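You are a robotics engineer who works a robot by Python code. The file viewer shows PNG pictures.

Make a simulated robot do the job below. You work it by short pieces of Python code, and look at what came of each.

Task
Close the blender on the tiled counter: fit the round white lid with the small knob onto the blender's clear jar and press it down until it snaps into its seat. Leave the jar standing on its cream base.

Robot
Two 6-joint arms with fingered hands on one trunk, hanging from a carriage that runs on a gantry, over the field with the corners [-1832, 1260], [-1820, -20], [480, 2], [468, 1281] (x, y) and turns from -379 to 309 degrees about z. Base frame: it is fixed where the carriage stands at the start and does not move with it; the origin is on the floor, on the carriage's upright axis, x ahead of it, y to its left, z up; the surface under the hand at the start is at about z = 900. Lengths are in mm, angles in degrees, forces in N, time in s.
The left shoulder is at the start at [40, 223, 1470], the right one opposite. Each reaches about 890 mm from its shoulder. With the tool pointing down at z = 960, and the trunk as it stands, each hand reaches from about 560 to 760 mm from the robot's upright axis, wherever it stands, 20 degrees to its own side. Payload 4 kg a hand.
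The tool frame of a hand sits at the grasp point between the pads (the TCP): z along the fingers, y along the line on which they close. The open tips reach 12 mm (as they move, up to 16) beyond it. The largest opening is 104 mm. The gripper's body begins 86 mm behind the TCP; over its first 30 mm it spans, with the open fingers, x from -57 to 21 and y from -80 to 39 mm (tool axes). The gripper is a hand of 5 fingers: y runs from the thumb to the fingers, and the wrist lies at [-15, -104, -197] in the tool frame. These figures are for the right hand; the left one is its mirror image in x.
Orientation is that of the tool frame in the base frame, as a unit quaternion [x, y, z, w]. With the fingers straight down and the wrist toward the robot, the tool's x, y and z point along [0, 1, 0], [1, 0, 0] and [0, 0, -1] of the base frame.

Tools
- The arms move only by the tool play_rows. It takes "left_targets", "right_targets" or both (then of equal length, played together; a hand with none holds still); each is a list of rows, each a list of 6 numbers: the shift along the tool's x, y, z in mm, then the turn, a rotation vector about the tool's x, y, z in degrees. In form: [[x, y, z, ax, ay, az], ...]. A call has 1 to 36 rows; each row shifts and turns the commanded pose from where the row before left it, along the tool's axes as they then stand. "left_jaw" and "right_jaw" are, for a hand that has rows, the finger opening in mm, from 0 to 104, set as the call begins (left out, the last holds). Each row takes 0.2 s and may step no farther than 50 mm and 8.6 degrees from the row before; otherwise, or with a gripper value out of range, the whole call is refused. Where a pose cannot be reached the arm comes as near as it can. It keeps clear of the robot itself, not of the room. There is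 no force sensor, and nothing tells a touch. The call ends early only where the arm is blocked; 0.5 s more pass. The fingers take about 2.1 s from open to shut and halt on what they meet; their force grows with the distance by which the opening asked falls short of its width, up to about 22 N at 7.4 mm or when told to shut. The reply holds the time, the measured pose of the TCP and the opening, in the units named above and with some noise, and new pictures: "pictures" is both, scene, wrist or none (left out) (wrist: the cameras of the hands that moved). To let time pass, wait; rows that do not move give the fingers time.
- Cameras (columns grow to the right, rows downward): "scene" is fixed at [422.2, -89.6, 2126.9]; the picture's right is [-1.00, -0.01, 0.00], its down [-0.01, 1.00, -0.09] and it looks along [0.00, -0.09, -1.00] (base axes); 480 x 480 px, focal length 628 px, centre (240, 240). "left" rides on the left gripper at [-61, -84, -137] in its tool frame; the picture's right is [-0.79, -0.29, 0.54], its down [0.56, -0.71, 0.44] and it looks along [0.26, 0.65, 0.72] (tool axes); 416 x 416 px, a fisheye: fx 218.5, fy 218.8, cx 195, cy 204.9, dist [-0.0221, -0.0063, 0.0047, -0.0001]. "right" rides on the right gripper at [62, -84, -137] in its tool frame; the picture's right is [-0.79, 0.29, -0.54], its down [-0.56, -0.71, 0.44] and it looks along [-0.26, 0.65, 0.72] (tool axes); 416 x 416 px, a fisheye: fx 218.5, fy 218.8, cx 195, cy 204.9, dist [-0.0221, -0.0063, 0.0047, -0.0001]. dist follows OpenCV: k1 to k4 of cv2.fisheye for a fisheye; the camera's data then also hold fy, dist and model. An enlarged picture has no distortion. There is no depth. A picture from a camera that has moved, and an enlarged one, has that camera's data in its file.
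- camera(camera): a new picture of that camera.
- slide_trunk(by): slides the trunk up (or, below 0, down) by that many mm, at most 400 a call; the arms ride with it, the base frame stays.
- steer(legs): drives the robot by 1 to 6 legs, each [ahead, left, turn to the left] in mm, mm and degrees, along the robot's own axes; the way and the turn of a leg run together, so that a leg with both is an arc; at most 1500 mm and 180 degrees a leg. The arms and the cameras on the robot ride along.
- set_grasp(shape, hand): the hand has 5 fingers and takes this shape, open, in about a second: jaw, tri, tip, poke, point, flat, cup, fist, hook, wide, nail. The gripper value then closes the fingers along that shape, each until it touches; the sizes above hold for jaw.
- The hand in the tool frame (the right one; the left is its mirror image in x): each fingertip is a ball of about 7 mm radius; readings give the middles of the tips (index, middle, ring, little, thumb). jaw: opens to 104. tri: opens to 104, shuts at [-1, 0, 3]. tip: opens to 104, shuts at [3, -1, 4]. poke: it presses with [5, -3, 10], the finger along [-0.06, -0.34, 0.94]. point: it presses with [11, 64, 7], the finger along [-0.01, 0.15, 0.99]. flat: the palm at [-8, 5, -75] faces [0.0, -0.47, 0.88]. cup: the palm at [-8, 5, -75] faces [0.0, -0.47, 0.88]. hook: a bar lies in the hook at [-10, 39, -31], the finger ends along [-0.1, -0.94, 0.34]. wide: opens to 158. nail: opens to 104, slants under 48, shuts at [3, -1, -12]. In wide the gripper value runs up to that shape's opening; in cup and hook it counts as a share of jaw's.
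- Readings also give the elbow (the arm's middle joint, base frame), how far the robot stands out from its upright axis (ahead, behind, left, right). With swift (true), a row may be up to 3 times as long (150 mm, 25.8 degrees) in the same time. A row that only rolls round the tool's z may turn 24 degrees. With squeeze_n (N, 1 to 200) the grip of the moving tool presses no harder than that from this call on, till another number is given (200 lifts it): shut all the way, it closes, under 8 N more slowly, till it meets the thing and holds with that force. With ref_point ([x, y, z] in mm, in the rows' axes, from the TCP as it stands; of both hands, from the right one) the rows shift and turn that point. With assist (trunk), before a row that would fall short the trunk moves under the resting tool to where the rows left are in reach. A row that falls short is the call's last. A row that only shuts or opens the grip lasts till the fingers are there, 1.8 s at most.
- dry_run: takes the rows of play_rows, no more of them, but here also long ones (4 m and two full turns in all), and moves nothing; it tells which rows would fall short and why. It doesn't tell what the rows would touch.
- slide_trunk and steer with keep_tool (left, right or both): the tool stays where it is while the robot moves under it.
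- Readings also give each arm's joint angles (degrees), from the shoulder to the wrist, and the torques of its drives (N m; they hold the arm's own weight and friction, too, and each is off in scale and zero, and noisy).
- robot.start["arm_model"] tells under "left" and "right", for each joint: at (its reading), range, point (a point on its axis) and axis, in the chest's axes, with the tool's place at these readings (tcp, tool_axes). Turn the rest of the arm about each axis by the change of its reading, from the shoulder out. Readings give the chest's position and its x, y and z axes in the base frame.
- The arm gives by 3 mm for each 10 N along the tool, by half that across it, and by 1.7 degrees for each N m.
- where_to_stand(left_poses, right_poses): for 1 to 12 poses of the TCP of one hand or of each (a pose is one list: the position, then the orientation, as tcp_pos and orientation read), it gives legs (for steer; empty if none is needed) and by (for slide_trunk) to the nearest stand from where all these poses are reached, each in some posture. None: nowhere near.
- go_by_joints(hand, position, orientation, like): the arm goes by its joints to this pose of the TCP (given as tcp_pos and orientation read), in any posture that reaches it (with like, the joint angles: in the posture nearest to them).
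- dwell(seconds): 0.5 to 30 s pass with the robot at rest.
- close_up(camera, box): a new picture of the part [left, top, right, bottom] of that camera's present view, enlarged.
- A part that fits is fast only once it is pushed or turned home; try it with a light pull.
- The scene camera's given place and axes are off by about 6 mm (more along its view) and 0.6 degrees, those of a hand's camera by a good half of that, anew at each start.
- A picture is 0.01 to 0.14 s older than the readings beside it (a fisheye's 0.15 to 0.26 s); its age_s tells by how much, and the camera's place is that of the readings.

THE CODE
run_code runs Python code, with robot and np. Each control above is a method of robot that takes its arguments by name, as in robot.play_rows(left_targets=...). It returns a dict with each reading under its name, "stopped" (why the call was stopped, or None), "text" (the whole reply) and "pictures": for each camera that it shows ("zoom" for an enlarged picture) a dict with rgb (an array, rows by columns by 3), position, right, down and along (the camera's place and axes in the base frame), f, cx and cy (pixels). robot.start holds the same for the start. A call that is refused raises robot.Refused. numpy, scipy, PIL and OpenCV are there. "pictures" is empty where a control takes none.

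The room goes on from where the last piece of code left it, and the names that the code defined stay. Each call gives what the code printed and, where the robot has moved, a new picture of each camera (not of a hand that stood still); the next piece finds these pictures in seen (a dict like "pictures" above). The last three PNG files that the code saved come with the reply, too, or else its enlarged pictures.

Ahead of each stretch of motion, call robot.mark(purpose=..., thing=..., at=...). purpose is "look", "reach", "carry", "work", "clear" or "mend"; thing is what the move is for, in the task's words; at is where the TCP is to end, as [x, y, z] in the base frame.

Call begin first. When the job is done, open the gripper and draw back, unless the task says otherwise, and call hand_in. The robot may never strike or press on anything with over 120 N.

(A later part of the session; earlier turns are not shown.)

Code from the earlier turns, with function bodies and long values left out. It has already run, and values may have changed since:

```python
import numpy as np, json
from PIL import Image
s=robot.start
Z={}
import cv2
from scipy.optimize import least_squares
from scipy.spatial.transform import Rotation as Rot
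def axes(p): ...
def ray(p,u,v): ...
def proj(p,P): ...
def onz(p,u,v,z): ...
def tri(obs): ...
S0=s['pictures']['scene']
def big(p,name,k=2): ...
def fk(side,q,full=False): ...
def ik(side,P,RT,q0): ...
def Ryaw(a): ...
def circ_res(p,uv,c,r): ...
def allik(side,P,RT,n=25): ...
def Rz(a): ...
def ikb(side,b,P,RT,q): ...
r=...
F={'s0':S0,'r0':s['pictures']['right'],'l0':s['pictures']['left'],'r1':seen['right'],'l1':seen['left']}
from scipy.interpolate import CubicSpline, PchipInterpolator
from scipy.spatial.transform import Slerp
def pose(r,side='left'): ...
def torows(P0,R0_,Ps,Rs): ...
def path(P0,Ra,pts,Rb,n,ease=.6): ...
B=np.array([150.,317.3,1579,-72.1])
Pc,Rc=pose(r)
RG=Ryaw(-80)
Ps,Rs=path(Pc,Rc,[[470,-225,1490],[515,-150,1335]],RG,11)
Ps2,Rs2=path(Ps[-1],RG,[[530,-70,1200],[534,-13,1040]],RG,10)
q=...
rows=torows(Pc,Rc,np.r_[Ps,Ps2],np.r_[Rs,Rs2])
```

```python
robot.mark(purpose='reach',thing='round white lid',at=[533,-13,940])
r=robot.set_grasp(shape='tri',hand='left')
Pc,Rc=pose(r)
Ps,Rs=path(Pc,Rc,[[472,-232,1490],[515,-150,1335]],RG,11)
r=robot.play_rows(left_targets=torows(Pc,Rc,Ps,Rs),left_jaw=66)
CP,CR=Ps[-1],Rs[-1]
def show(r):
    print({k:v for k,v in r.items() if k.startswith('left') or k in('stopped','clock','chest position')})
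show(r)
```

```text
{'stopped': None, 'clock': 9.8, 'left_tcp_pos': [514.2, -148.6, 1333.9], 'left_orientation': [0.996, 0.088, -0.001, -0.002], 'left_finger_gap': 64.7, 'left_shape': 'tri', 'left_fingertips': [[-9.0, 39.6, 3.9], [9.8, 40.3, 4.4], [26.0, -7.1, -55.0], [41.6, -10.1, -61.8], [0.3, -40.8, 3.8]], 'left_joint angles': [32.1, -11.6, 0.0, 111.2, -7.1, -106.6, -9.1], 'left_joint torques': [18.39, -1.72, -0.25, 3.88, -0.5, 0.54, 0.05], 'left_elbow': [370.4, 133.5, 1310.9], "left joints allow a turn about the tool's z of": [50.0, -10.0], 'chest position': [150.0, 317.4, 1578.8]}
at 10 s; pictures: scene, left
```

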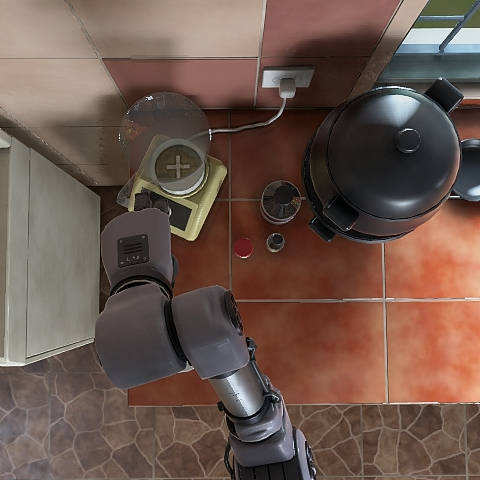

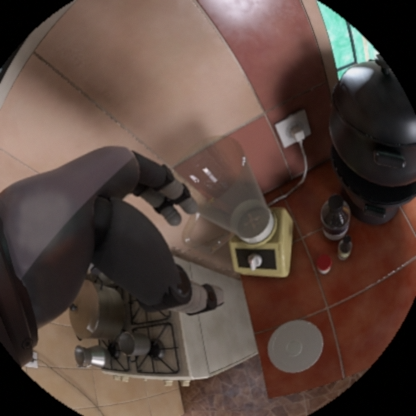

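```python
F['l2']=seen['left'];F['s2']=seen['scene'];RD={'l2':r}
Z['l2_rim']=robot.close_up(camera='left',box=[160,120,270,230])['pictures']['zoom']
Z['l2_base']=robot.close_up(camera='left',box=[220,180,360,320])['pictures']['zoom']
Z['l2_lid']=robot.close_up(camera='left',box=[250,295,350,395])['pictures']['zoom']
big(Z['l2_rim'],'a.png');big(Z['l2_base'],'b.png');big(Z['l2_lid'],'c.png')
for k in('l2_rim','l2_base','l2_lid'):print(Z[k]['position'],Z[k]['along'],Z[k]['f'],Z[k]['cx'],Z[k]['cy'])
print(F['l2']['position'],F['l2']['along'])
```

```text
[ 439.6  -77.6 1470.9] [ 0.3649 -0.5903 -0.72  ] 753.6 128.8 324.4
[ 439.6  -77.6 1470.9] [ 0.3649 -0.5903 -0.72  ] 412.6 -48.0 76.3
[ 439.6  -77.6 1470.9] [ 0.3649 -0.5903 -0.72  ] 222.5 -61.4 -61.4
[ 439.6  -77.6 1470.9] [ 0.3649 -0.5903 -0.72  ]
at 10 s; pictures: a.png, b.png, c.png
```

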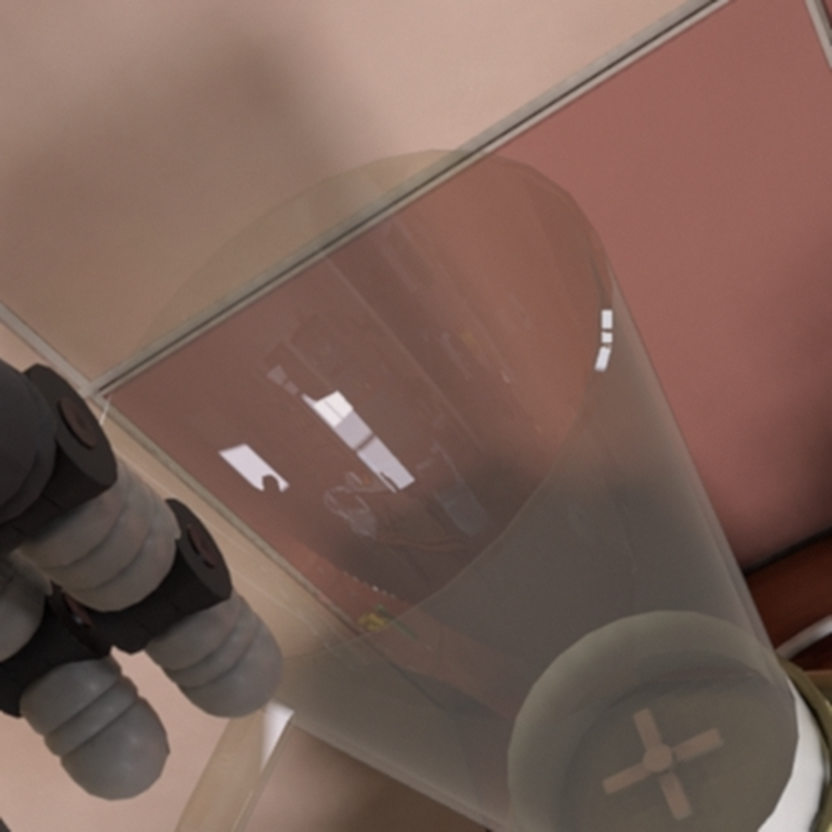

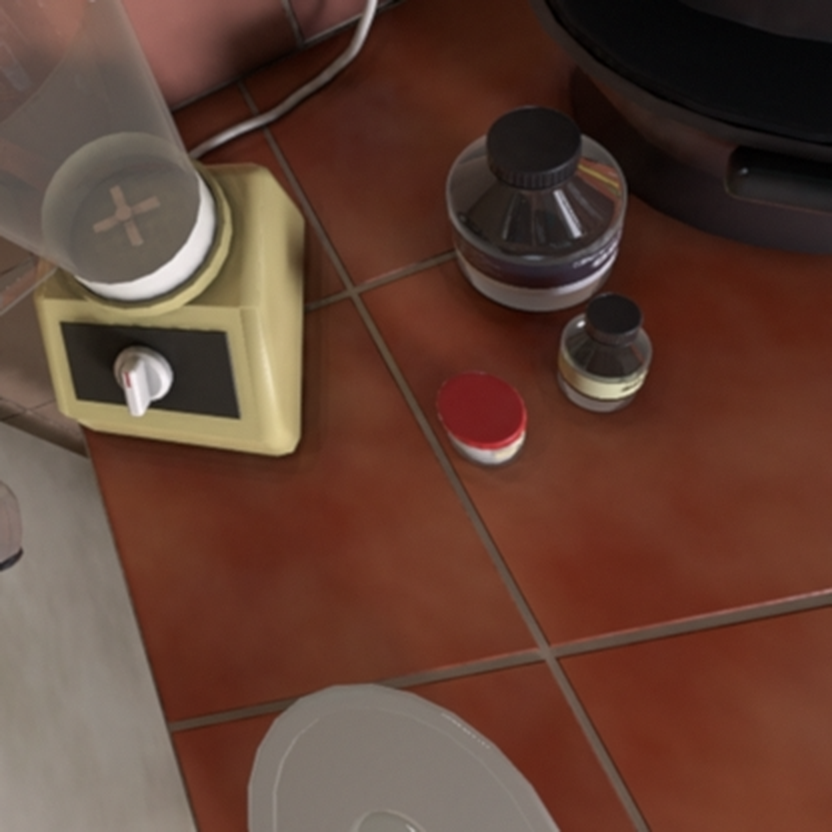

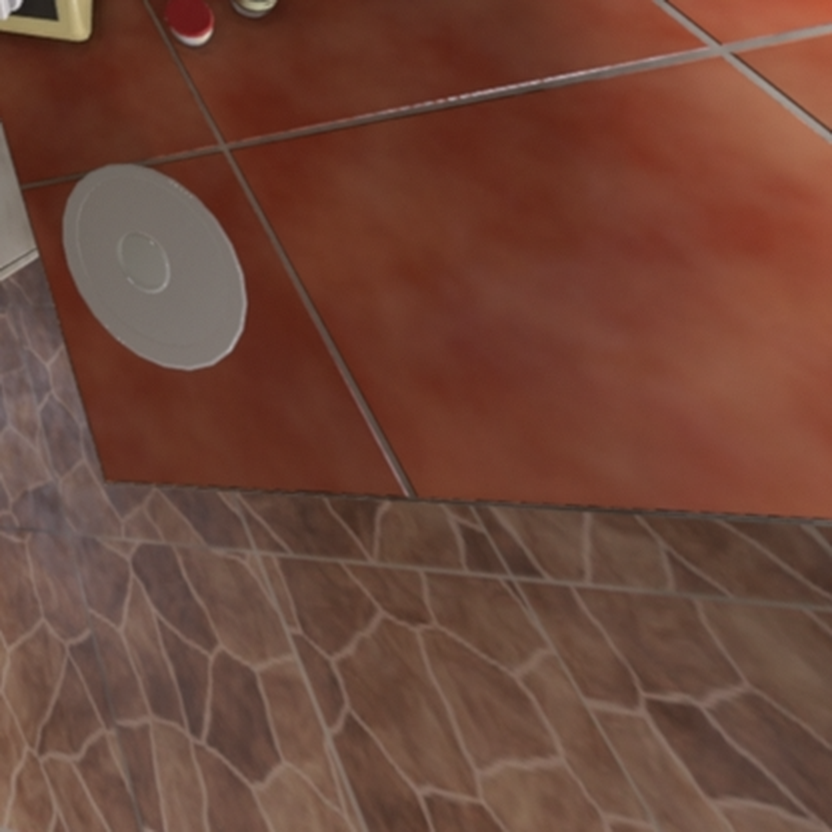

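```python
Z['S0']=S0
view={'S0':'s','s_jar':'s','s_lid':'s','r_jar':'r0','r_lid':'r0','l_lid':'l0','r1_jar':'r1','l1_jar':'l1','l1_lid':'l1','l2_rim':'l2','l2_base':'l2','l2_lid':'l2'}
sc={k:2 for k in view};sc.update(S0=1,s_lid=1,l_lid=1)
PT={'T1':{'S0':(231,301),'r_lid':(350,718),'l_lid':(336,268),'l1_jar':(589,689),'l1_lid':(422,200),'l2_base':(548,652),'l2_lid':(225,147)},
'T2':{'s_jar':(762,676),'r_jar':(218,648),'l1_jar':(479,323),'l2_base':(353,291)},
'C1':{'S0':(128.5,405),'r_lid':(300,61),'l1_lid':(218,553),'l2_lid':(105,480)},
'C2':{'r_lid':(783,336),'l_lid':(137,31),'l1_jar':(270,674),'l1_lid':(153,187),'l2_base':(169,727)},
'C3':{'l_lid':(101,347),'l1_lid':(548,628),'l2_lid':(412,497),'S0':(231,405)},
'T3':{'S0':(385.5,299.5),'l2_lid':(720,49)},
'hub':{'s_jar':(469,486),'r1_jar':(402,543),'l1_jar':(283,260),'l2_rim':(657,757),'l2_base':(124,213)},
'Pa':{'s_jar':(547,730),'r_jar':(271,442),'l1_jar':(360,380),'l2_base':(227,331),'r1_jar':(325,617)},
'Pb':{'s_jar':(506,853),'r_jar':(217,402),'l1_jar':(362,443),'l2_base':(240,419),'r1_jar':(268,644)},
'Pc':{'s_jar':(233,732),'r_jar':(403,303),'l1_jar':(221,384),'l2_base':(76,399)},
'Pd':{'s_jar':(265,602),'r_jar':(465,335),'l2_base':(61,322)},
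'W1':{'S0':(103,59),'l2_rim':(97,392),'r1_jar':(495,308)}}
CI={'rim':{'s_jar':[(400,67),(310,81),(190,165),(136,310),(655,310),(600,165),(520,100),(635,420),(560,515),(480,560),(380,581)],
 'r_jar':[(550,124),(640,145),(768,330),(600,495),(500,480),(420,425),(368,290),(400,195),(460,145)],
 'r1_jar':[(240,238),(180,265),(400,277),(476,355),(400,396),(330,246)],
 'l1_jar':[(170,91),(100,125),(58,230),(110,330),(190,358),(298,240),(240,113)],
 'l2_rim':[(440,150),(300,195),(200,265),(530,170),(590,225),(613,300),(585,420),(500,535),(420,600),(330,645)]},
'lid':{'s_lid':[(61,246),(406,244),(234,72),(234,420),(111,123),(355,122),(112,368),(355,368)],
 'r_lid':[(133,423),(420,241),(651,400),(370,579),(180,520),(600,505),(215,293),(570,277)],
 'l1_lid':[(270,188),(201,270),(345,454),(414,370),(250,390),(365,238)],
 'l2_lid':[(125,164),(63,235),(190,370),(246,300),(105,325),(205,208)]},
'knob':{'s_lid':[(180,248),(277,248),(229,200),(229,296)],
 'r_lid':[(324,381),(410,327),(476,372),(395,419)],
 'l1_lid':[(267,310),(288,283),(322,330),(303,358)]}}
C0={'rim':[531,-316,1240,67],'lid':[532,-13,920,68],'knob':[532,-13,935,19]}
def corr(k,E):
    p=dict(Z[k]);v=view[k];A=axes(p)
    e=E[v[0]]+(E[v] if v!='s' else 0)
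    p['position']=p['position']+e[:3]@A
    A2=Rot.from_rotvec(np.radians(e[3:])).as_matrix().T@A
    p['right'],p['down'],p['along']=A2;return p
def solveBA(verbose=True):
    vs=['s','l','r']+sorted(set(view.values())-{'s'})
    sig={v:np.array([.6,.6,.6,.08,.08,.08]) for v in vs}
    sig['s']=np.array([6,6,10,.6,.6,.6]);sig['l']=sig['r']=np.array([2.5,2.5,2.5,.35,.35,.35])
    pn=list(PT);cn=list(CI)
    x0=np.r_[np.zeros(6*len(vs)),np.concatenate([tri([(Z[k],u/sc[k],v/sc[k]) for k,(u,v) in PT[n].items()])[0] for n in pn]),np.concatenate([C0[c] for c in cn])]
    th=np.linspace(0,2*np.pi,721)
    def un(x):
        E={v:x[6*i:6*i+6] for i,v in enumerate(vs)};o=6*len(vs)
        X={n:x[o+3*i:o+3*i+3] for i,n in enumerate(pn)};o+=3*len(pn)
        return E,X,{n:x[o+4*i:o+4*i+4] for i,n in enumerate(cn)}
    def f(x,lab=None):
        E,X,C=un(x);cams={k:corr(k,E) for k in view};res=[]
        for v in vs: res+=list(E[v]/sig[v]);lab is not None and lab.extend([v]*6)
        for n in pn:
            for k,uv in PT[n].items():
                res+=list((proj(cams[k],X[n])[0]*sc[k]-uv)/(2. if sc[k]==2 else 1.));lab is not None and lab.extend([n+k]*2)
        for n in cn:
            c=C[n]
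            for k,uvs in CI[n].items():
                for u,v in uvs:
                    P=onz(cams[k],u/sc[k],v/sc[k],c[2]);d=P[:2]-c[:2];nn=d/np.linalg.norm(d)
                    Q=np.r_[c[:2]+nn*c[3],c[2]];T=np.r_[-nn[1],nn[0],0]
                    a,b=proj(cams[k],np.array([Q,Q+T*.5]))*sc[k];t=(b-a)/np.linalg.norm(b-a)
                    res.append(((u-a[0])*t[1]-(v-a[1])*t[0])/2.5);lab is not None and lab.append(n+k)
        return np.array(res)
    o=least_squares(f,x0,loss='soft_l1',x_scale='jac');lab=[];res=f(o.x,lab)
    cov=np.linalg.inv(o.jac.T@o.jac);sd=un(np.sqrt(np.diag(cov)));E,X,C=un(o.x)
    if verbose:
        print('rms',np.sqrt(np.mean(res**2)),[(l,round(a,1)) for l,a in zip(lab,res) if abs(a)>2])
        for v in vs: print(v,np.round(E[v],2),np.round(sd[0][v],2))
        for n in pn: print(n,np.round(X[n],1))
        for n in cn: print(n,np.round(C[n],1),np.round(sd[2][n],1))
    return E,X,C
E,X,C=solveBA()
```

```text
rms 0.6045098226059042 [('rims_jar', np.float64(-2.0))]
s [-0.59  0.35 -2.53 -0.25  0.42  0.19] [3.17 3.3  3.73 0.17 0.17 0.25]
l [ 0.69  1.58  0.63 -0.02 -0.05  0.19] [1.64 1.85 1.88 0.17 0.19 0.17]
r [ 1.3  -0.37 -0.66  0.22 -0.02 -0.16] [1.86 1.72 1.92 0.2  0.16 0.19]
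l0 [-0.04  0.04  0.03 -0.   -0.01  0.01] [0.59 0.59 0.59 0.08 0.08 0.08]
l1 [ 0.1   0.08 -0.08 -0.05  0.09 -0.  ] [0.59 0.58 0.59 0.08 0.1  0.07]
l2 [-0.02 -0.05  0.08  0.05 -0.07  0.  ] [0.57 0.58 0.59 0.09 0.1  0.07]
r0 [ 0.07  0.06  0.03 -0.03  0.01 -0.01] [0.59 0.58 0.58 0.08 0.07 0.08]
r1 [-0.   -0.08 -0.06  0.04 -0.01  0.  ] [0.59 0.6  0.59 0.09 0.07 0.08]
T1 [432.6 -74.9 901.9]
T2 [ 434.6 -275.   899.6]
C1 [627.  124.  901.5]
C2 [631.  -72.7 896.8]
C3 [431.2 120.9 905.2]
T3 [128.1 -78.4 892.2]
hub [ 524.7 -312.4 1043.2]
Pa [ 502.5 -241.5 1003.2]
Pb [ 518.5 -206.   963.6]
Pc [ 608.9 -246.   963.7]
Pd [ 593.8 -283.  1000.8]
W1 [ 635.6 -458.7 1166.8]
rim [ 524.4 -311.9 1251.1   65.2] [1.6 1.6 2.5 0.3]
lid [531.3  -8.7 911.7  69.4] [1.4 1.6 5.  0.5]
knob [531.2  -9.4 938.2  19. ] [1.5 1.7 5.  0.4]
at 10 s; pictures: none, as the robot has not moved
```

```python
robot.mark(purpose='reach',thing='round white lid',at=[531,-9,938])
Ps,Rs=path(CP,CR,[[528,-55,1170],[531,-9,1000]],RG,11)
r=robot.play_rows(left_targets=torows(CP,CR,Ps,Rs))
CP,CR=Ps[-1],Rs[-1]
show(r)
```

```text
{'stopped': None, 'clock': 12.4, 'left_tcp_pos': [528.4, -9.7, 997.2], 'left_orientation': [0.996, 0.088, -0.001, -0.002], 'left_finger_gap': 64.7, 'left_shape': 'tri', 'left_fingertips': [[-9.0, 39.6, 3.9], [9.8, 40.3, 4.4], [26.0, -7.1, -55.0], [41.6, -10.1, -61.8], [0.3, -40.8, 3.8]], 'left_joint angles': [-8.7, 0.9, 0.0, 98.2, 6.8, -53.1, -9.6], 'left_joint torques': [7.54, 1.04, -0.1, 6.41, -0.95, 0.62, 0.04], 'left_elbow': [373.7, 368.4, 1234.7], "left joints allow a turn about the tool's z of": [160.0, -50.0], 'chest position': [150.0, 317.4, 1578.8]}
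at 12 s; pictures: scene, left
```

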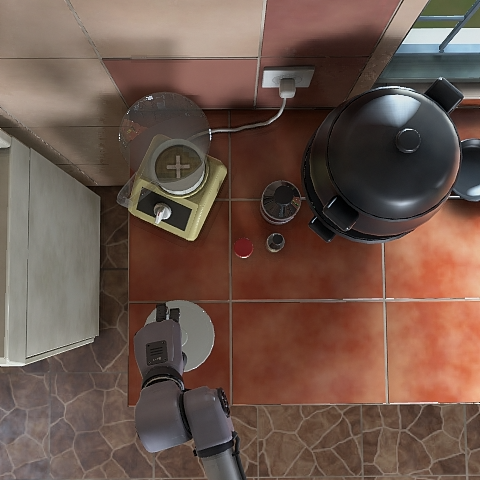

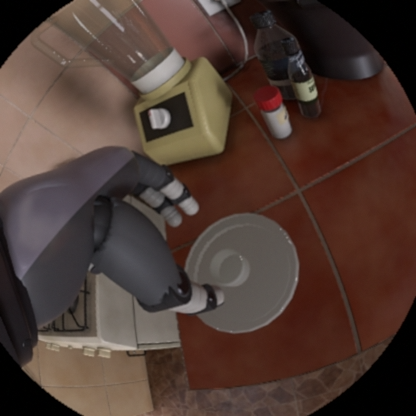

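```python
F['l3']=seen['left'];F['s3']=seen['scene'];RD['l3']=r
Z['l3_lid']=robot.close_up(camera='left',box=[170,195,310,335])['pictures']['zoom']
Z['l3_base']=robot.close_up(camera='left',box=[110,10,330,230])['pictures']['zoom']
Z['l3_knob']=robot.close_up(camera='left',box=[195,235,265,305])['pictures']['zoom']
big(Z['l3_lid'],'a.png');big(Z['l3_base'],'b.png');big(Z['l3_knob'],'c.png')
for k in('l3_lid','l3_base','l3_knob'):print(Z[k]['position'],Z[k]['along'],Z[k]['f'],Z[k]['cx'],Z[k]['cy'])
print(F['l3']['position'],F['l3']['along'])
```

```text
[ 454.3   62.3 1135.3] [ 0.3639 -0.5884 -0.722 ] 499.9 68.0 25.1
[ 454.3   62.3 1135.3] [ 0.3639 -0.5884 -0.722 ] 229.5 145.0 385.1
[ 454.3   62.3 1135.3] [ 0.3639 -0.5884 -0.722 ] 1099.6 8.8 -152.2
[ 454.3   62.3 1135.3] [ 0.3639 -0.5884 -0.722 ]
at 12 s; pictures: a.png, b.png, c.png
```

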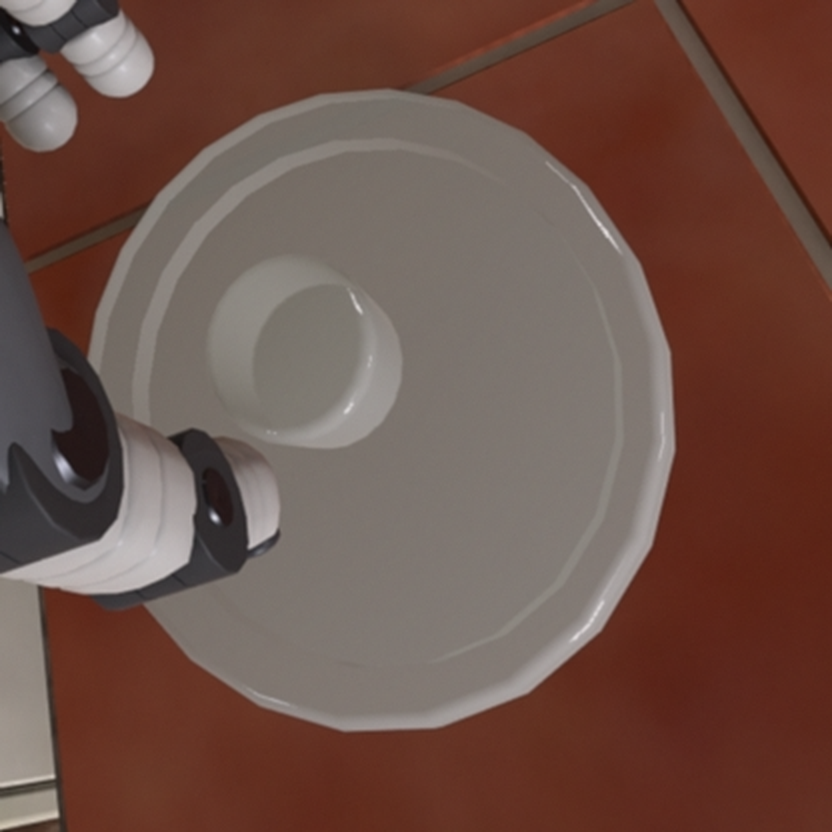

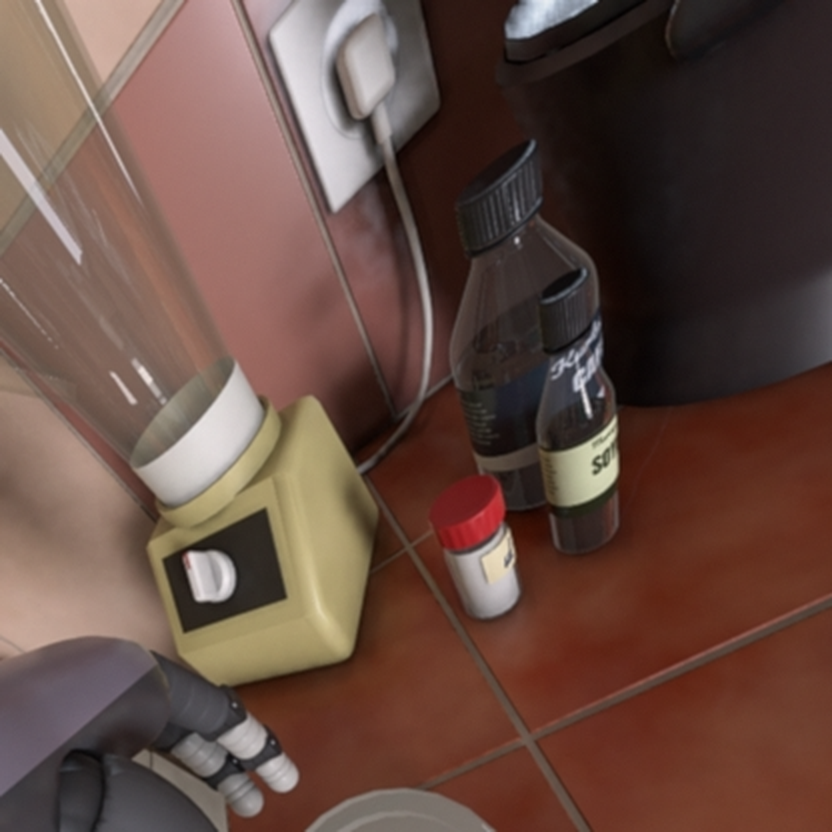

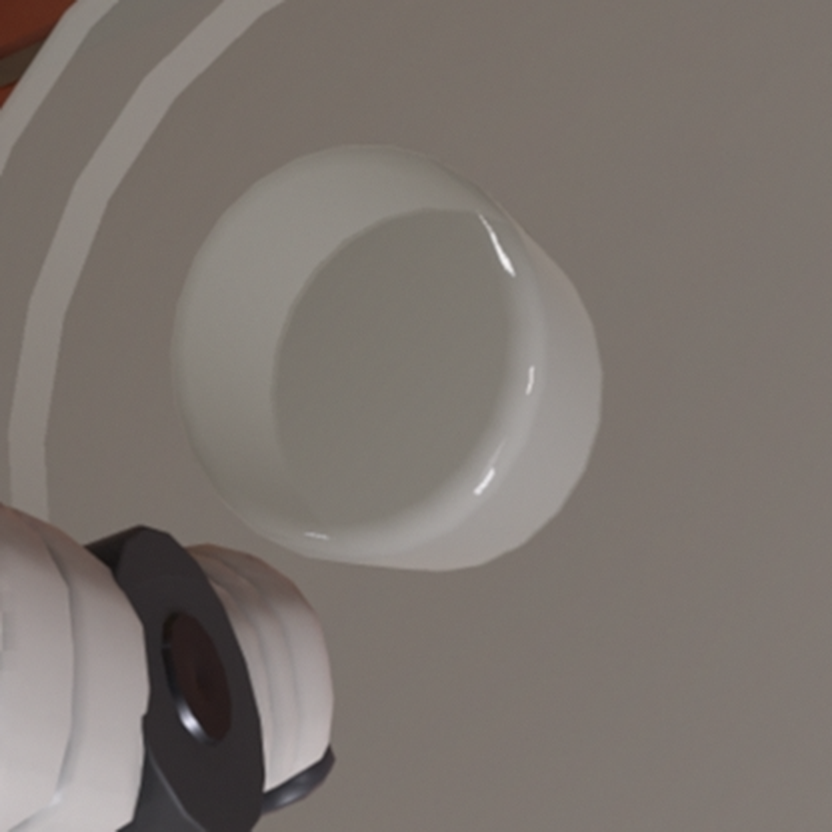

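```python
view.update(l3_lid='l3',l3_base='l3',l3_knob='l3');sc.update(l3_lid=2,l3_base=2,l3_knob=2)
PT['T1']['l3_base']=(528,739);PT['T2']['l3_base']=(409,547)
PT['Pa']['l3_base']=(266,508);PT['Pb']['l3_base']=(287,598);PT['Pc']['l3_base']=(185,633);PT['Pd']['l3_base']=(162,559)
CI['lid']['l3_lid']=[(385,89),(255,117),(150,205),(95,325),(527,133),(640,262),(675,445),(603,630),(440,728),(262,706)]
CI['knob']['l3_knob']=[(365,144),(255,185),(172,350),(210,485),(330,560),(470,185),(545,320),(500,490),(430,545)]
CI['kbot']={'l3_knob':[(602,385),(580,290),(555,515),(450,571),(510,551),(590,455)],'r_lid':[(405,439),(450,427),(365,431)]}
C0['kbot']=[531,-9,922,19]
CI['inner']={'l3_lid':[(385,150),(280,177),(180,280),(150,400),(617,360),(600,520),(490,640)],'s_lid':[(91,240),(130,142),(234,98),(379,245)]}
C0['inner']=[531,-9,922,57]
E,X,C=solveBA()
Pm,Rm=pose(RD['l3'])
for k,rr in(('l3_lid','l3'),('l2_rim','l2')):
    Pm,Rm=pose(RD[rr]);tips=np.array(RD[rr]['left_fingertips'])@Rm.T+Pm
    print(k,np.round(proj(Z[k],tips[[0,1,4]])*2),np.round(proj(corr(k,E),tips[[0,1,4]])*2))
```

```text
rms 0.624138261479933 [('rims_jar', np.float64(-2.1)), ('riml2_rim', np.float64(2.7)), ('riml2_rim', np.float64(2.6)), ('lidr_lid', np.float64(-2.2))]
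s [-1.44 -0.97 -2.74 -0.33  0.47  0.22] [2.98 3.23 3.29 0.16 0.16 0.24]
l [ 0.32 -0.11  1.98 -0.18  0.    0.24] [1.51 1.49 1.97 0.15 0.18 0.15]
r [ 1.81 -0.13 -0.32  0.22 -0.09 -0.1 ] [1.84 1.65 1.89 0.2  0.14 0.17]
l0 [-0.1   0.04  0.11  0.01 -0.03  0.02] [0.6  0.59 0.6  0.07 0.08 0.08]
l1 [ 0.13  0.13 -0.07 -0.03  0.09 -0.01] [0.59 0.59 0.59 0.07 0.1  0.07]
l2 [-0.06  0.03 -0.27  0.03 -0.04  0.02] [0.52 0.53 0.61 0.07 0.08 0.07]
l3 [ 0.06 -0.22  0.35 -0.01  0.01 -0.02] [0.55 0.61 0.69 0.08 0.08 0.08]
r0 [ 0.11  0.04  0.01 -0.01  0.01 -0.  ] [0.6  0.58 0.58 0.08 0.07 0.07]
r1 [-0.02 -0.05 -0.03  0.02 -0.01 -0.  ] [0.59 0.59 0.59 0.08 0.07 0.07]
T1 [432.6 -74.4 900.4]
T2 [ 434.6 -274.7  898.8]
C1 [627.1 124.3 902.4]
C2 [631.2 -72.2 896.7]
C3 [431.2 121.5 905.1]
T3 [127.8 -78.2 891.5]
hub [ 524.6 -312.2 1043.5]
Pa [ 502.4 -241.3 1004. ]
Pb [ 518.3 -205.8  965.1]
Pc [ 608.5 -245.6  965. ]
Pd [ 593.1 -282.4 1003.6]
W1 [ 635.5 -458.6 1166.5]
rim [ 524.4 -312.  1251.3   65.2] [1.5 1.5 2.4 0.3]
lid [531.3  -8.5 913.2  69.3] [1.1 1.2 2.8 0.3]
knob [531.7  -8.4 937.   19.5] [1.1 1.2 2.7 0.2]
kbot [531.3  -8.4 919.4  18.2] [1.2 1.3 3.1 0.4]
inner [532.2  -8.9 897.7  58.3] [1.2 1.3 3.1 0.4]
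l3_lid [[136.  65.]
 [ 63. 115.]
 [245. 495.]] [[134.  63.]
 [ 60. 115.]
 [245. 501.]]
l2_rim [[ 255.  678.]
 [ 143.  754.]
 [ 418. 1335.]] [[ 254.  675.]
 [ 142.  752.]
 [ 421. 1338.]]
at 12 s; pictures: none, as the robot has not moved
```

```python
robot.mark(purpose='reach',thing='round white lid',at=[531.5,-8.5,932])
Pc,Rc=pose(r)
Ps,Rs=path(Pc,Rc,[[531.3,-8.5,932.5]],RG,5)
r=robot.play_rows(left_targets=torows(Pc,Rc,Ps,Rs),left_jaw=58)
show(r)
z=robot.close_up(camera='left',box=[140,170,300,330])['pictures']['zoom'];Z['l4']=z;RD['l4']=r;big(z,'a.png')
```

```text
{'stopped': None, 'clock': 13.9, 'left_tcp_pos': [531.4, -8.4, 935.0], 'left_orientation': [0.996, 0.088, -0.002, 0.001], 'left_finger_gap': 56.9, 'left_shape': 'tri', 'left_fingertips': [[-8.5, 36.3, 3.9], [9.9, 35.9, 3.8], [26.0, -7.1, -55.0], [41.6, -10.1, -61.8], [0.2, -36.8, 2.8]], 'left_joint angles': [-6.4, 1.2, 0.0, 84.3, 8.8, -41.2, -11.8], 'left_joint torques': [7.8, 1.08, -0.14, 6.17, -0.92, 0.64, 0.05], 'left_elbow': [376.3, 357.5, 1231.4], "left joints allow a turn about the tool's z of": [130.0, -80.0], 'chest position': [150.0, 317.4, 1578.8]}
at 14 s; pictures: scene, left, a.png
```

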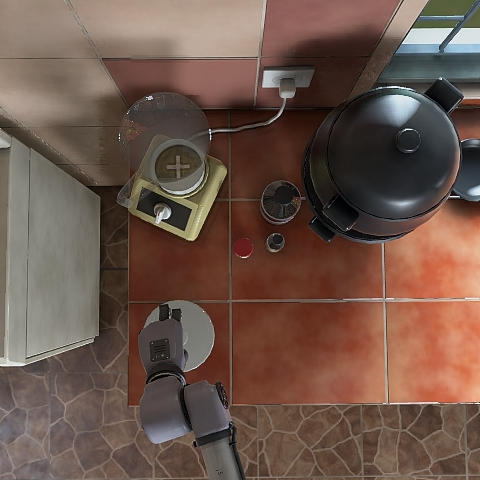

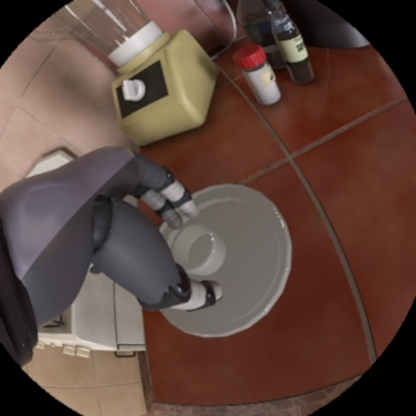

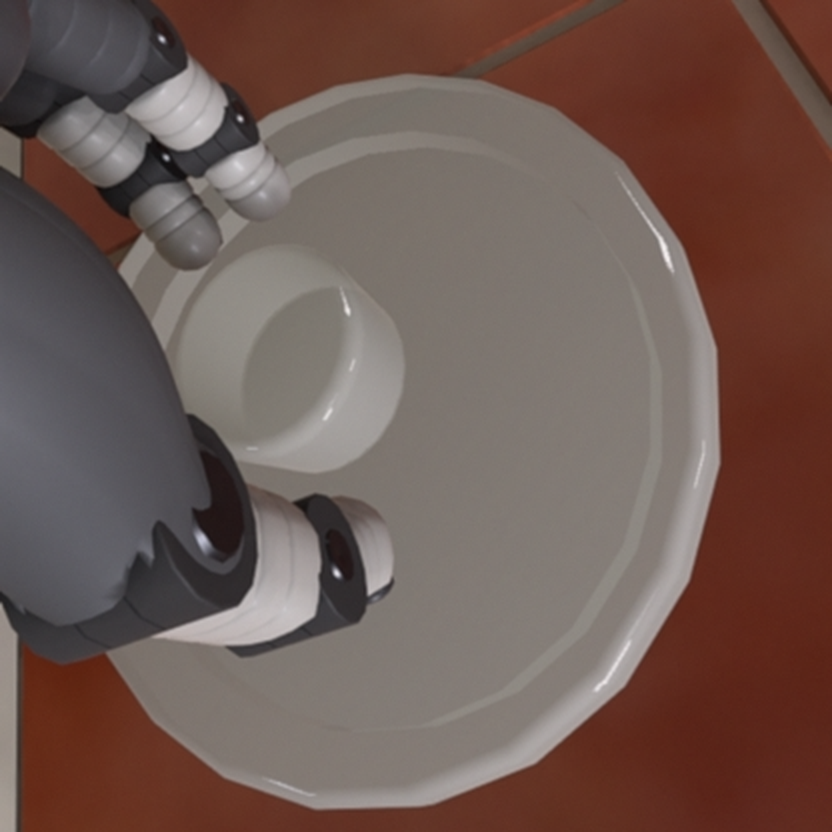

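```python
view['l4']='l4';sc['l4']=2
CI['lid']['l4']=[(408,73),(335,88),(555,107),(622,160),(717,347),(720,462),(690,580),(625,686),(535,765),(432,804),(315,809),(222,776),(152,719)]
CI['knob']['l4']=[(283,243),(215,275),(180,330),(335,268),(361,325),(335,405),(290,443),(250,452)]
CI['kbot']['l4']=[(405,365),(392,315),(385,425),(350,460),(315,472)]
CI.pop('inner',None)
E,X,C=solveBA()
Pm,Rm=pose(r)
for n in('lid','knob','kbot'):print(n,np.round(Rm.T@(C[n][:3]-Pm),1))
for i in range(4):
    rr=robot.camera(camera='left');print(rr.get('left_tcp_pos'),rr['pictures']['left']['position'])
```

```text
rms 0.6997377880159582 [('l4', np.float64(2.1)), ('rims_jar', np.float64(-2.2)), ('riml2_rim', np.float64(2.1)), ('riml2_rim', np.float64(2.9)), ('riml2_rim', np.float64(2.8)), ('lidr_lid', np.float64(-2.2)), ('knobl3_knob', np.float64(-2.4)), ('knobl4', np.float64(2.5))]
s [-2.1  -1.51 -1.77 -0.37  0.51  0.22] [2.98 3.25 3.29 0.16 0.16 0.24]
l [-0.08 -0.36  2.53 -0.23  0.08  0.24] [1.49 1.47 2.03 0.15 0.18 0.15]
r [ 1.84 -0.26 -0.06  0.21 -0.13 -0.09] [1.85 1.66 1.9  0.2  0.14 0.17]
l0 [-0.13  0.06  0.12  0.   -0.04  0.02] [0.61 0.59 0.6  0.07 0.09 0.08]
l1 [ 0.13  0.2  -0.03 -0.03  0.07 -0.01] [0.59 0.61 0.58 0.07 0.09 0.07]
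l2 [-0.04 -0.02 -0.42  0.03 -0.04  0.02] [0.51 0.53 0.68 0.07 0.08 0.07]
l3 [-0.2  -0.93 -0.19 -0.01  0.01 -0.02] [0.48 0.67 0.59 0.08 0.07 0.08]
l4 [ 0.23  0.27  1.27 -0.    0.01 -0.01] [0.51 0.61 0.85 0.08 0.08 0.08]
r0 [ 0.12  0.02  0.01 -0.01  0.    0.  ] [0.6  0.57 0.58 0.08 0.07 0.07]
r1 [-0.03 -0.03 -0.01  0.02 -0.01 -0.01] [0.59 0.58 0.59 0.08 0.07 0.07]
T1 [432.4 -74.3 902.1]
T2 [ 434.3 -274.2  899.8]
C1 [626.4 124.  903.9]
C2 [630.5 -72.1 898. ]
C3 [431.  121.3 906.6]
T3 [128.1 -77.9 892.8]
hub [ 524.4 -311.8 1044.1]
Pa [ 502.1 -240.9 1004.8]
Pb [ 518.  -205.4  966.1]
Pc [ 608.  -245.3  965.8]
Pd [ 592.7 -282.  1004.3]
W1 [ 635.1 -458.  1166.6]
rim [ 524.3 -311.7 1251.4   65. ] [1.5 1.5 2.4 0.3]
lid [530.9  -8.6 914.5  69.1] [1.1 1.3 2.6 0.3]
knob [531.   -8.4 939.6  19.3] [1.1 1.3 2.6 0.1]
kbot [531.   -8.8 920.7  18.2] [1.1 1.3 2.9 0.4]
lid [-0.4  0.1 20.5]
knob [-0.4 -0.  -4.6]
kbot [-0.4  0.3 14.3]
None [ 456.1   64.3 1072.1]
None [ 456.1   64.3 1072.1]
None [ 456.1   64.3 1072.1]
None [ 456.1   64.3 1072.1]
at 14 s; pictures: none, as the robot has not moved
```

```python
robot.mark(purpose='reach',thing='round white lid',at=[531.4,-8.5,934])
r=robot.play_rows(left_targets=[[0,0,1,0,0,0]],left_jaw=20)
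show(r)
z=robot.close_up(camera='left',box=[140,170,300,330])['pictures']['zoom'];Z['l5']=z;RD['l5']=r;big(z,'a.png')
```

```text
{'stopped': None, 'clock': 14.5, 'left_tcp_pos': [532.6, -9.9, 933.2], 'left_orientation': [0.996, 0.088, -0.001, 0.001], 'left_finger_gap': 38.9, 'left_shape': 'tri', 'left_fingertips': [[-7.3, 25.6, 4.4], [10.2, 25.9, 3.8], [26.0, -7.1, -55.0], [41.6, -10.1, -61.8], [0.3, -26.2, 2.6]], 'left_joint angles': [-6.4, 1.2, 0.0, 84.1, 8.8, -41.0, -11.9], 'left_joint torques': [8.5, 0.41, -0.14, 5.65, -0.83, 0.57, 0.01], 'left_elbow': [376.3, 357.5, 1231.4], "left joints allow a turn about the tool's z of": [130.0, -80.0], 'chest position': [150.0, 317.4, 1578.8]}
at 14 s; pictures: scene, left, a.png
```

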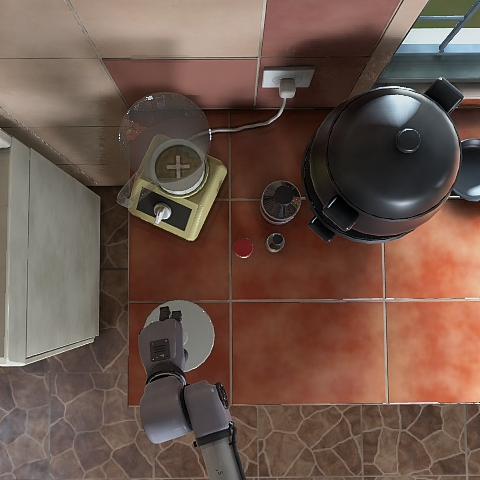

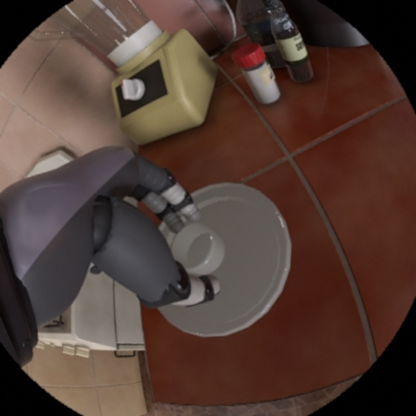

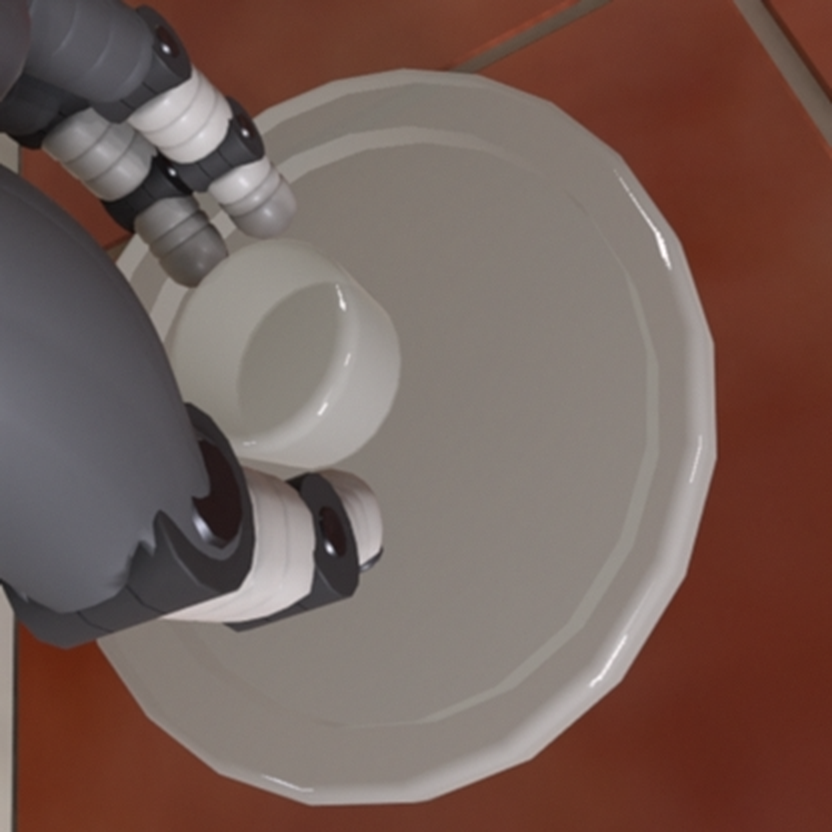

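```python
robot.mark(purpose='carry',thing='round white lid',at=[524,-312,1275])
Pc=np.array([532,-9.2,934.])
Ps,Rs=path(Pc,RG,[[532,-12,1010],[530,-50,1190],[527,-125,1300],[526,-195,1322]],RG,17,ease=.85)
rows=torows(Pc,RG,Ps,Rs)
print(np.round(Ps));print(np.round(np.linalg.norm(np.array(rows)[:,:3],axis=1)))
d=robot.dry_run(left_targets=rows)['text'];print(d)
if d.startswith('every row'):
    r=robot.play_rows(left_targets=rows);show(r)
    Z['l6_lid']=robot.close_up(camera='left',box=[140,170,300,330])['pictures']['zoom']
    Z['l6_rim']=robot.close_up(camera='left',box=[150,110,310,270])['pictures']['zoom']
    Z['r6']=robot.close_up(camera='right',box=[0,70,80,150])['pictures']['zoom']
    RD['l6']=r;big(Z['l6_lid'],'a.png');big(Z['l6_rim'],'b.png');big(Z['r6'],'c.png')
```

```text
[[ 532.   -9.  942.]
 [ 532.  -10.  957.]
 [ 532.  -10.  979.]
 [ 532.  -12. 1006.]
 [ 532.  -14. 1037.]
 [ 532.  -19. 1071.]
 [ 531.  -26. 1107.]
 [ 531.  -35. 1145.]
 [ 530.  -47. 1183.]
 [ 529.  -63. 1221.]
 [ 528.  -81. 1255.]
 [ 528. -102. 1282.]
 [ 527. -126. 1301.]
 [ 527. -150. 1311.]
 [ 526. -171. 1317.]
 [ 526. -187. 1320.]
 [ 526. -195. 1322.]]
[ 8. 15. 22. 27. 31. 34. 37. 39. 40. 41. 39. 35. 30. 26. 22. 16.  8.]
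every row is in reach
left fingertips at the last pose, as now bent (base frame): [[523.0, -219.0, 1318.0], [541.0, -215.0, 1318.0], [551.0, -181.0, 1377.0], [566.0, -175.0, 1384.0], [522.0, -167.0, 1319.0]]
{'stopped': None, 'clock': 18.3, 'left_tcp_pos': [526.6, -192.1, 1322.2], 'left_orientation': [0.996, 0.09, -0.002, 0.001], 'left_finger_gap': 19.6, 'left_shape': 'tri', 'left_fingertips': [[-6.6, 17.0, 4.2], [9.6, 16.8, 4.4], [26.0, -7.1, -55.0], [41.6, -10.1, -61.8], [-0.2, -17.9, 3.7]], 'left_joint angles': [35.7, -9.8, 0.0, 100.9, -5.0, -99.8, -7.1], 'left_joint torques': [18.61, -2.25, -0.27, 4.87, -0.61, 0.64, 0.04], 'left_elbow': [387.8, 117.6, 1321.6], "left joints allow a turn about the tool's z of": [70.0, -20.0], 'chest position': [150.0, 317.4, 1578.8]}
at 18 s; pictures: scene, left, a.png, b.png, c.png
```

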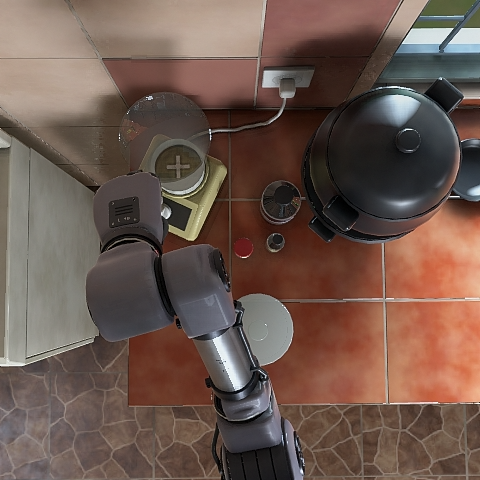

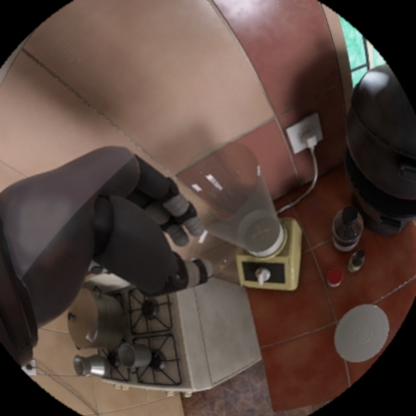

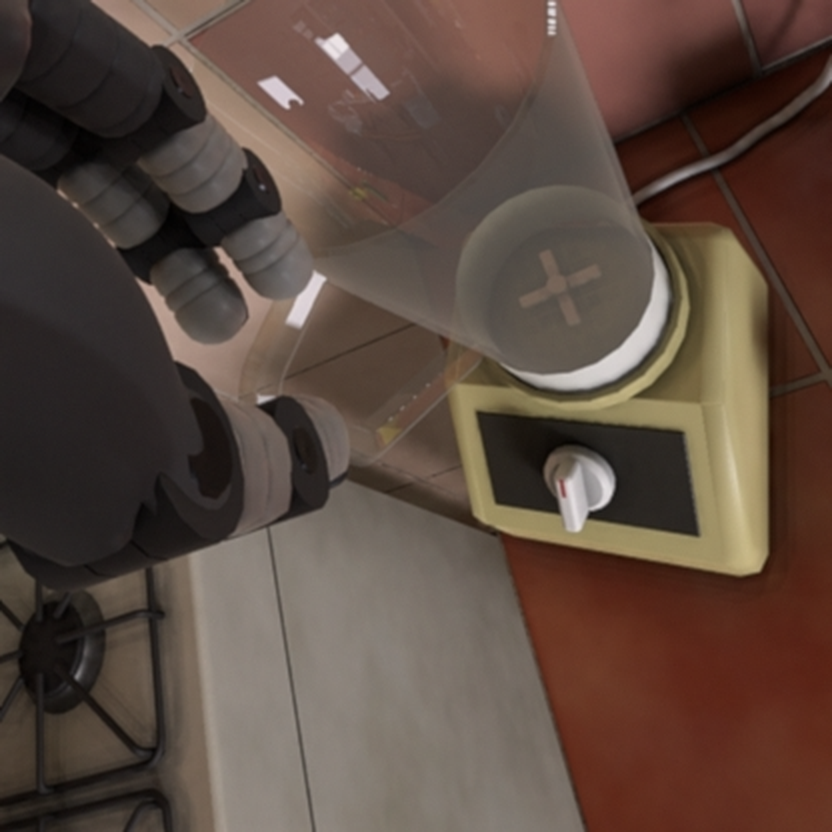

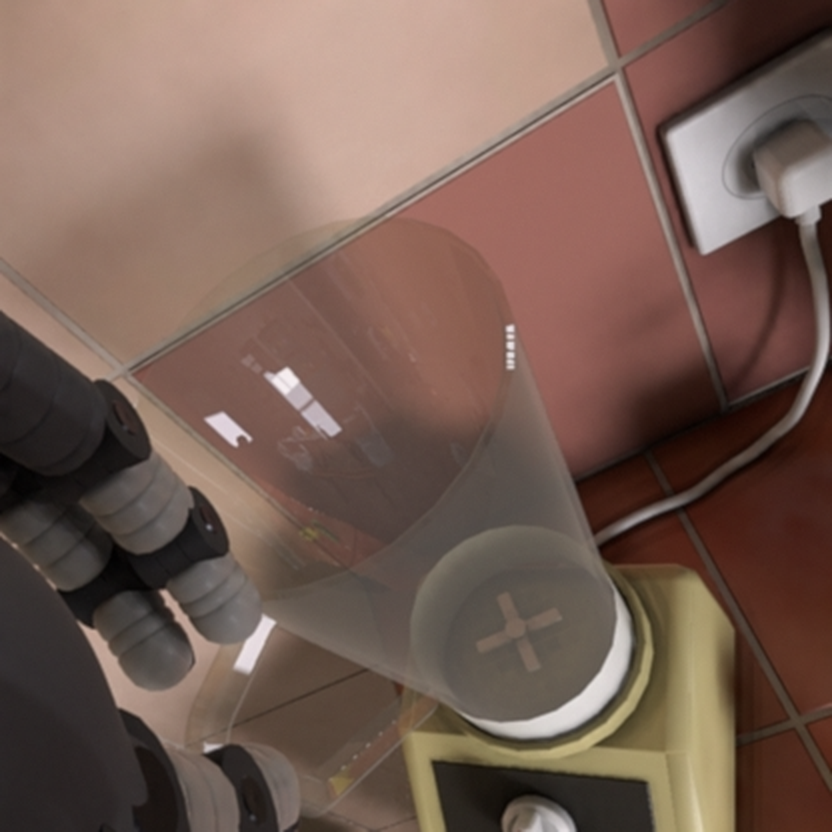

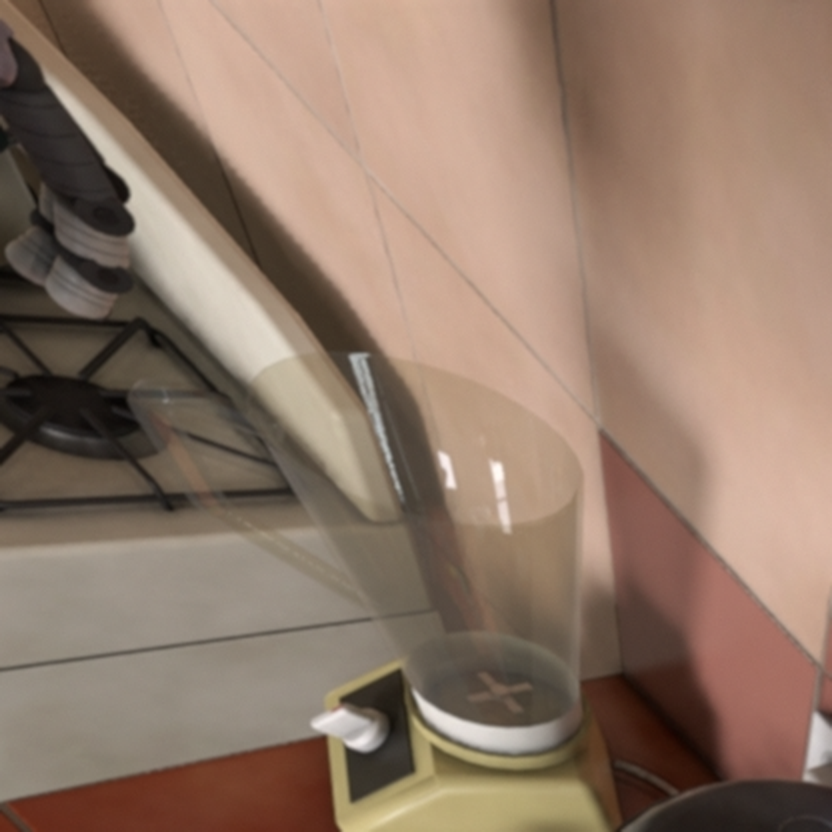

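```python
F['l6']=seen['left'];F['s6']=seen['scene']
Z['s6_lid']=robot.close_up(camera='scene',box=[205,275,315,385])['pictures']['zoom']
Z['l6_lid2']=robot.close_up(camera='left',box=[320,290,400,370])['pictures']['zoom']
Z['l6_tips']=robot.close_up(camera='left',box=[150,195,240,295])['pictures']['zoom']
big(Z['s6_lid'],'a.png');big(Z['l6_lid2'],'b.png')
Pm,Rm=pose(RD['l6']);tips=np.array(RD['l6']['left_fingertips'])@Rm.T+Pm
p=Z['l6_tips'];im=cv2.resize(p['rgb'],None,fx=2,fy=2,interpolation=cv2.INTER_CUBIC)
im=np.clip(im*1.4,0,255).astype(np.uint8)
for t in tips[[0,1,4]]:
    uv=proj(p,t)[0]*2;rad=7/np.linalg.norm(t-p['position'])*p['f']*2
    cv2.circle(im,(int(uv[0]),int(uv[1])),int(rad),(0,255,0),1);cv2.circle(im,(int(uv[0]),int(uv[1])),2,(0,255,0),-1);print(uv,rad)
Image.fromarray(im).save('c.png')
d=np.abs(F['s6']['rgb'].astype(int)-S0['rgb']).sum(2)
print('red jar diff',d[236:260,232:256].mean(),'bottles',d[180:255,260:302].mean())
```

```text
[439.34995079 280.09568892] 64.68492433702822
[324.26854757 360.41117771] 62.73957001054283
[494.09662169 601.70702917] 70.42999716734147
red jar diff 9.347222222222221 bottles 3.983174603174603
at 18 s; pictures: a.png, b.png, c.png
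```

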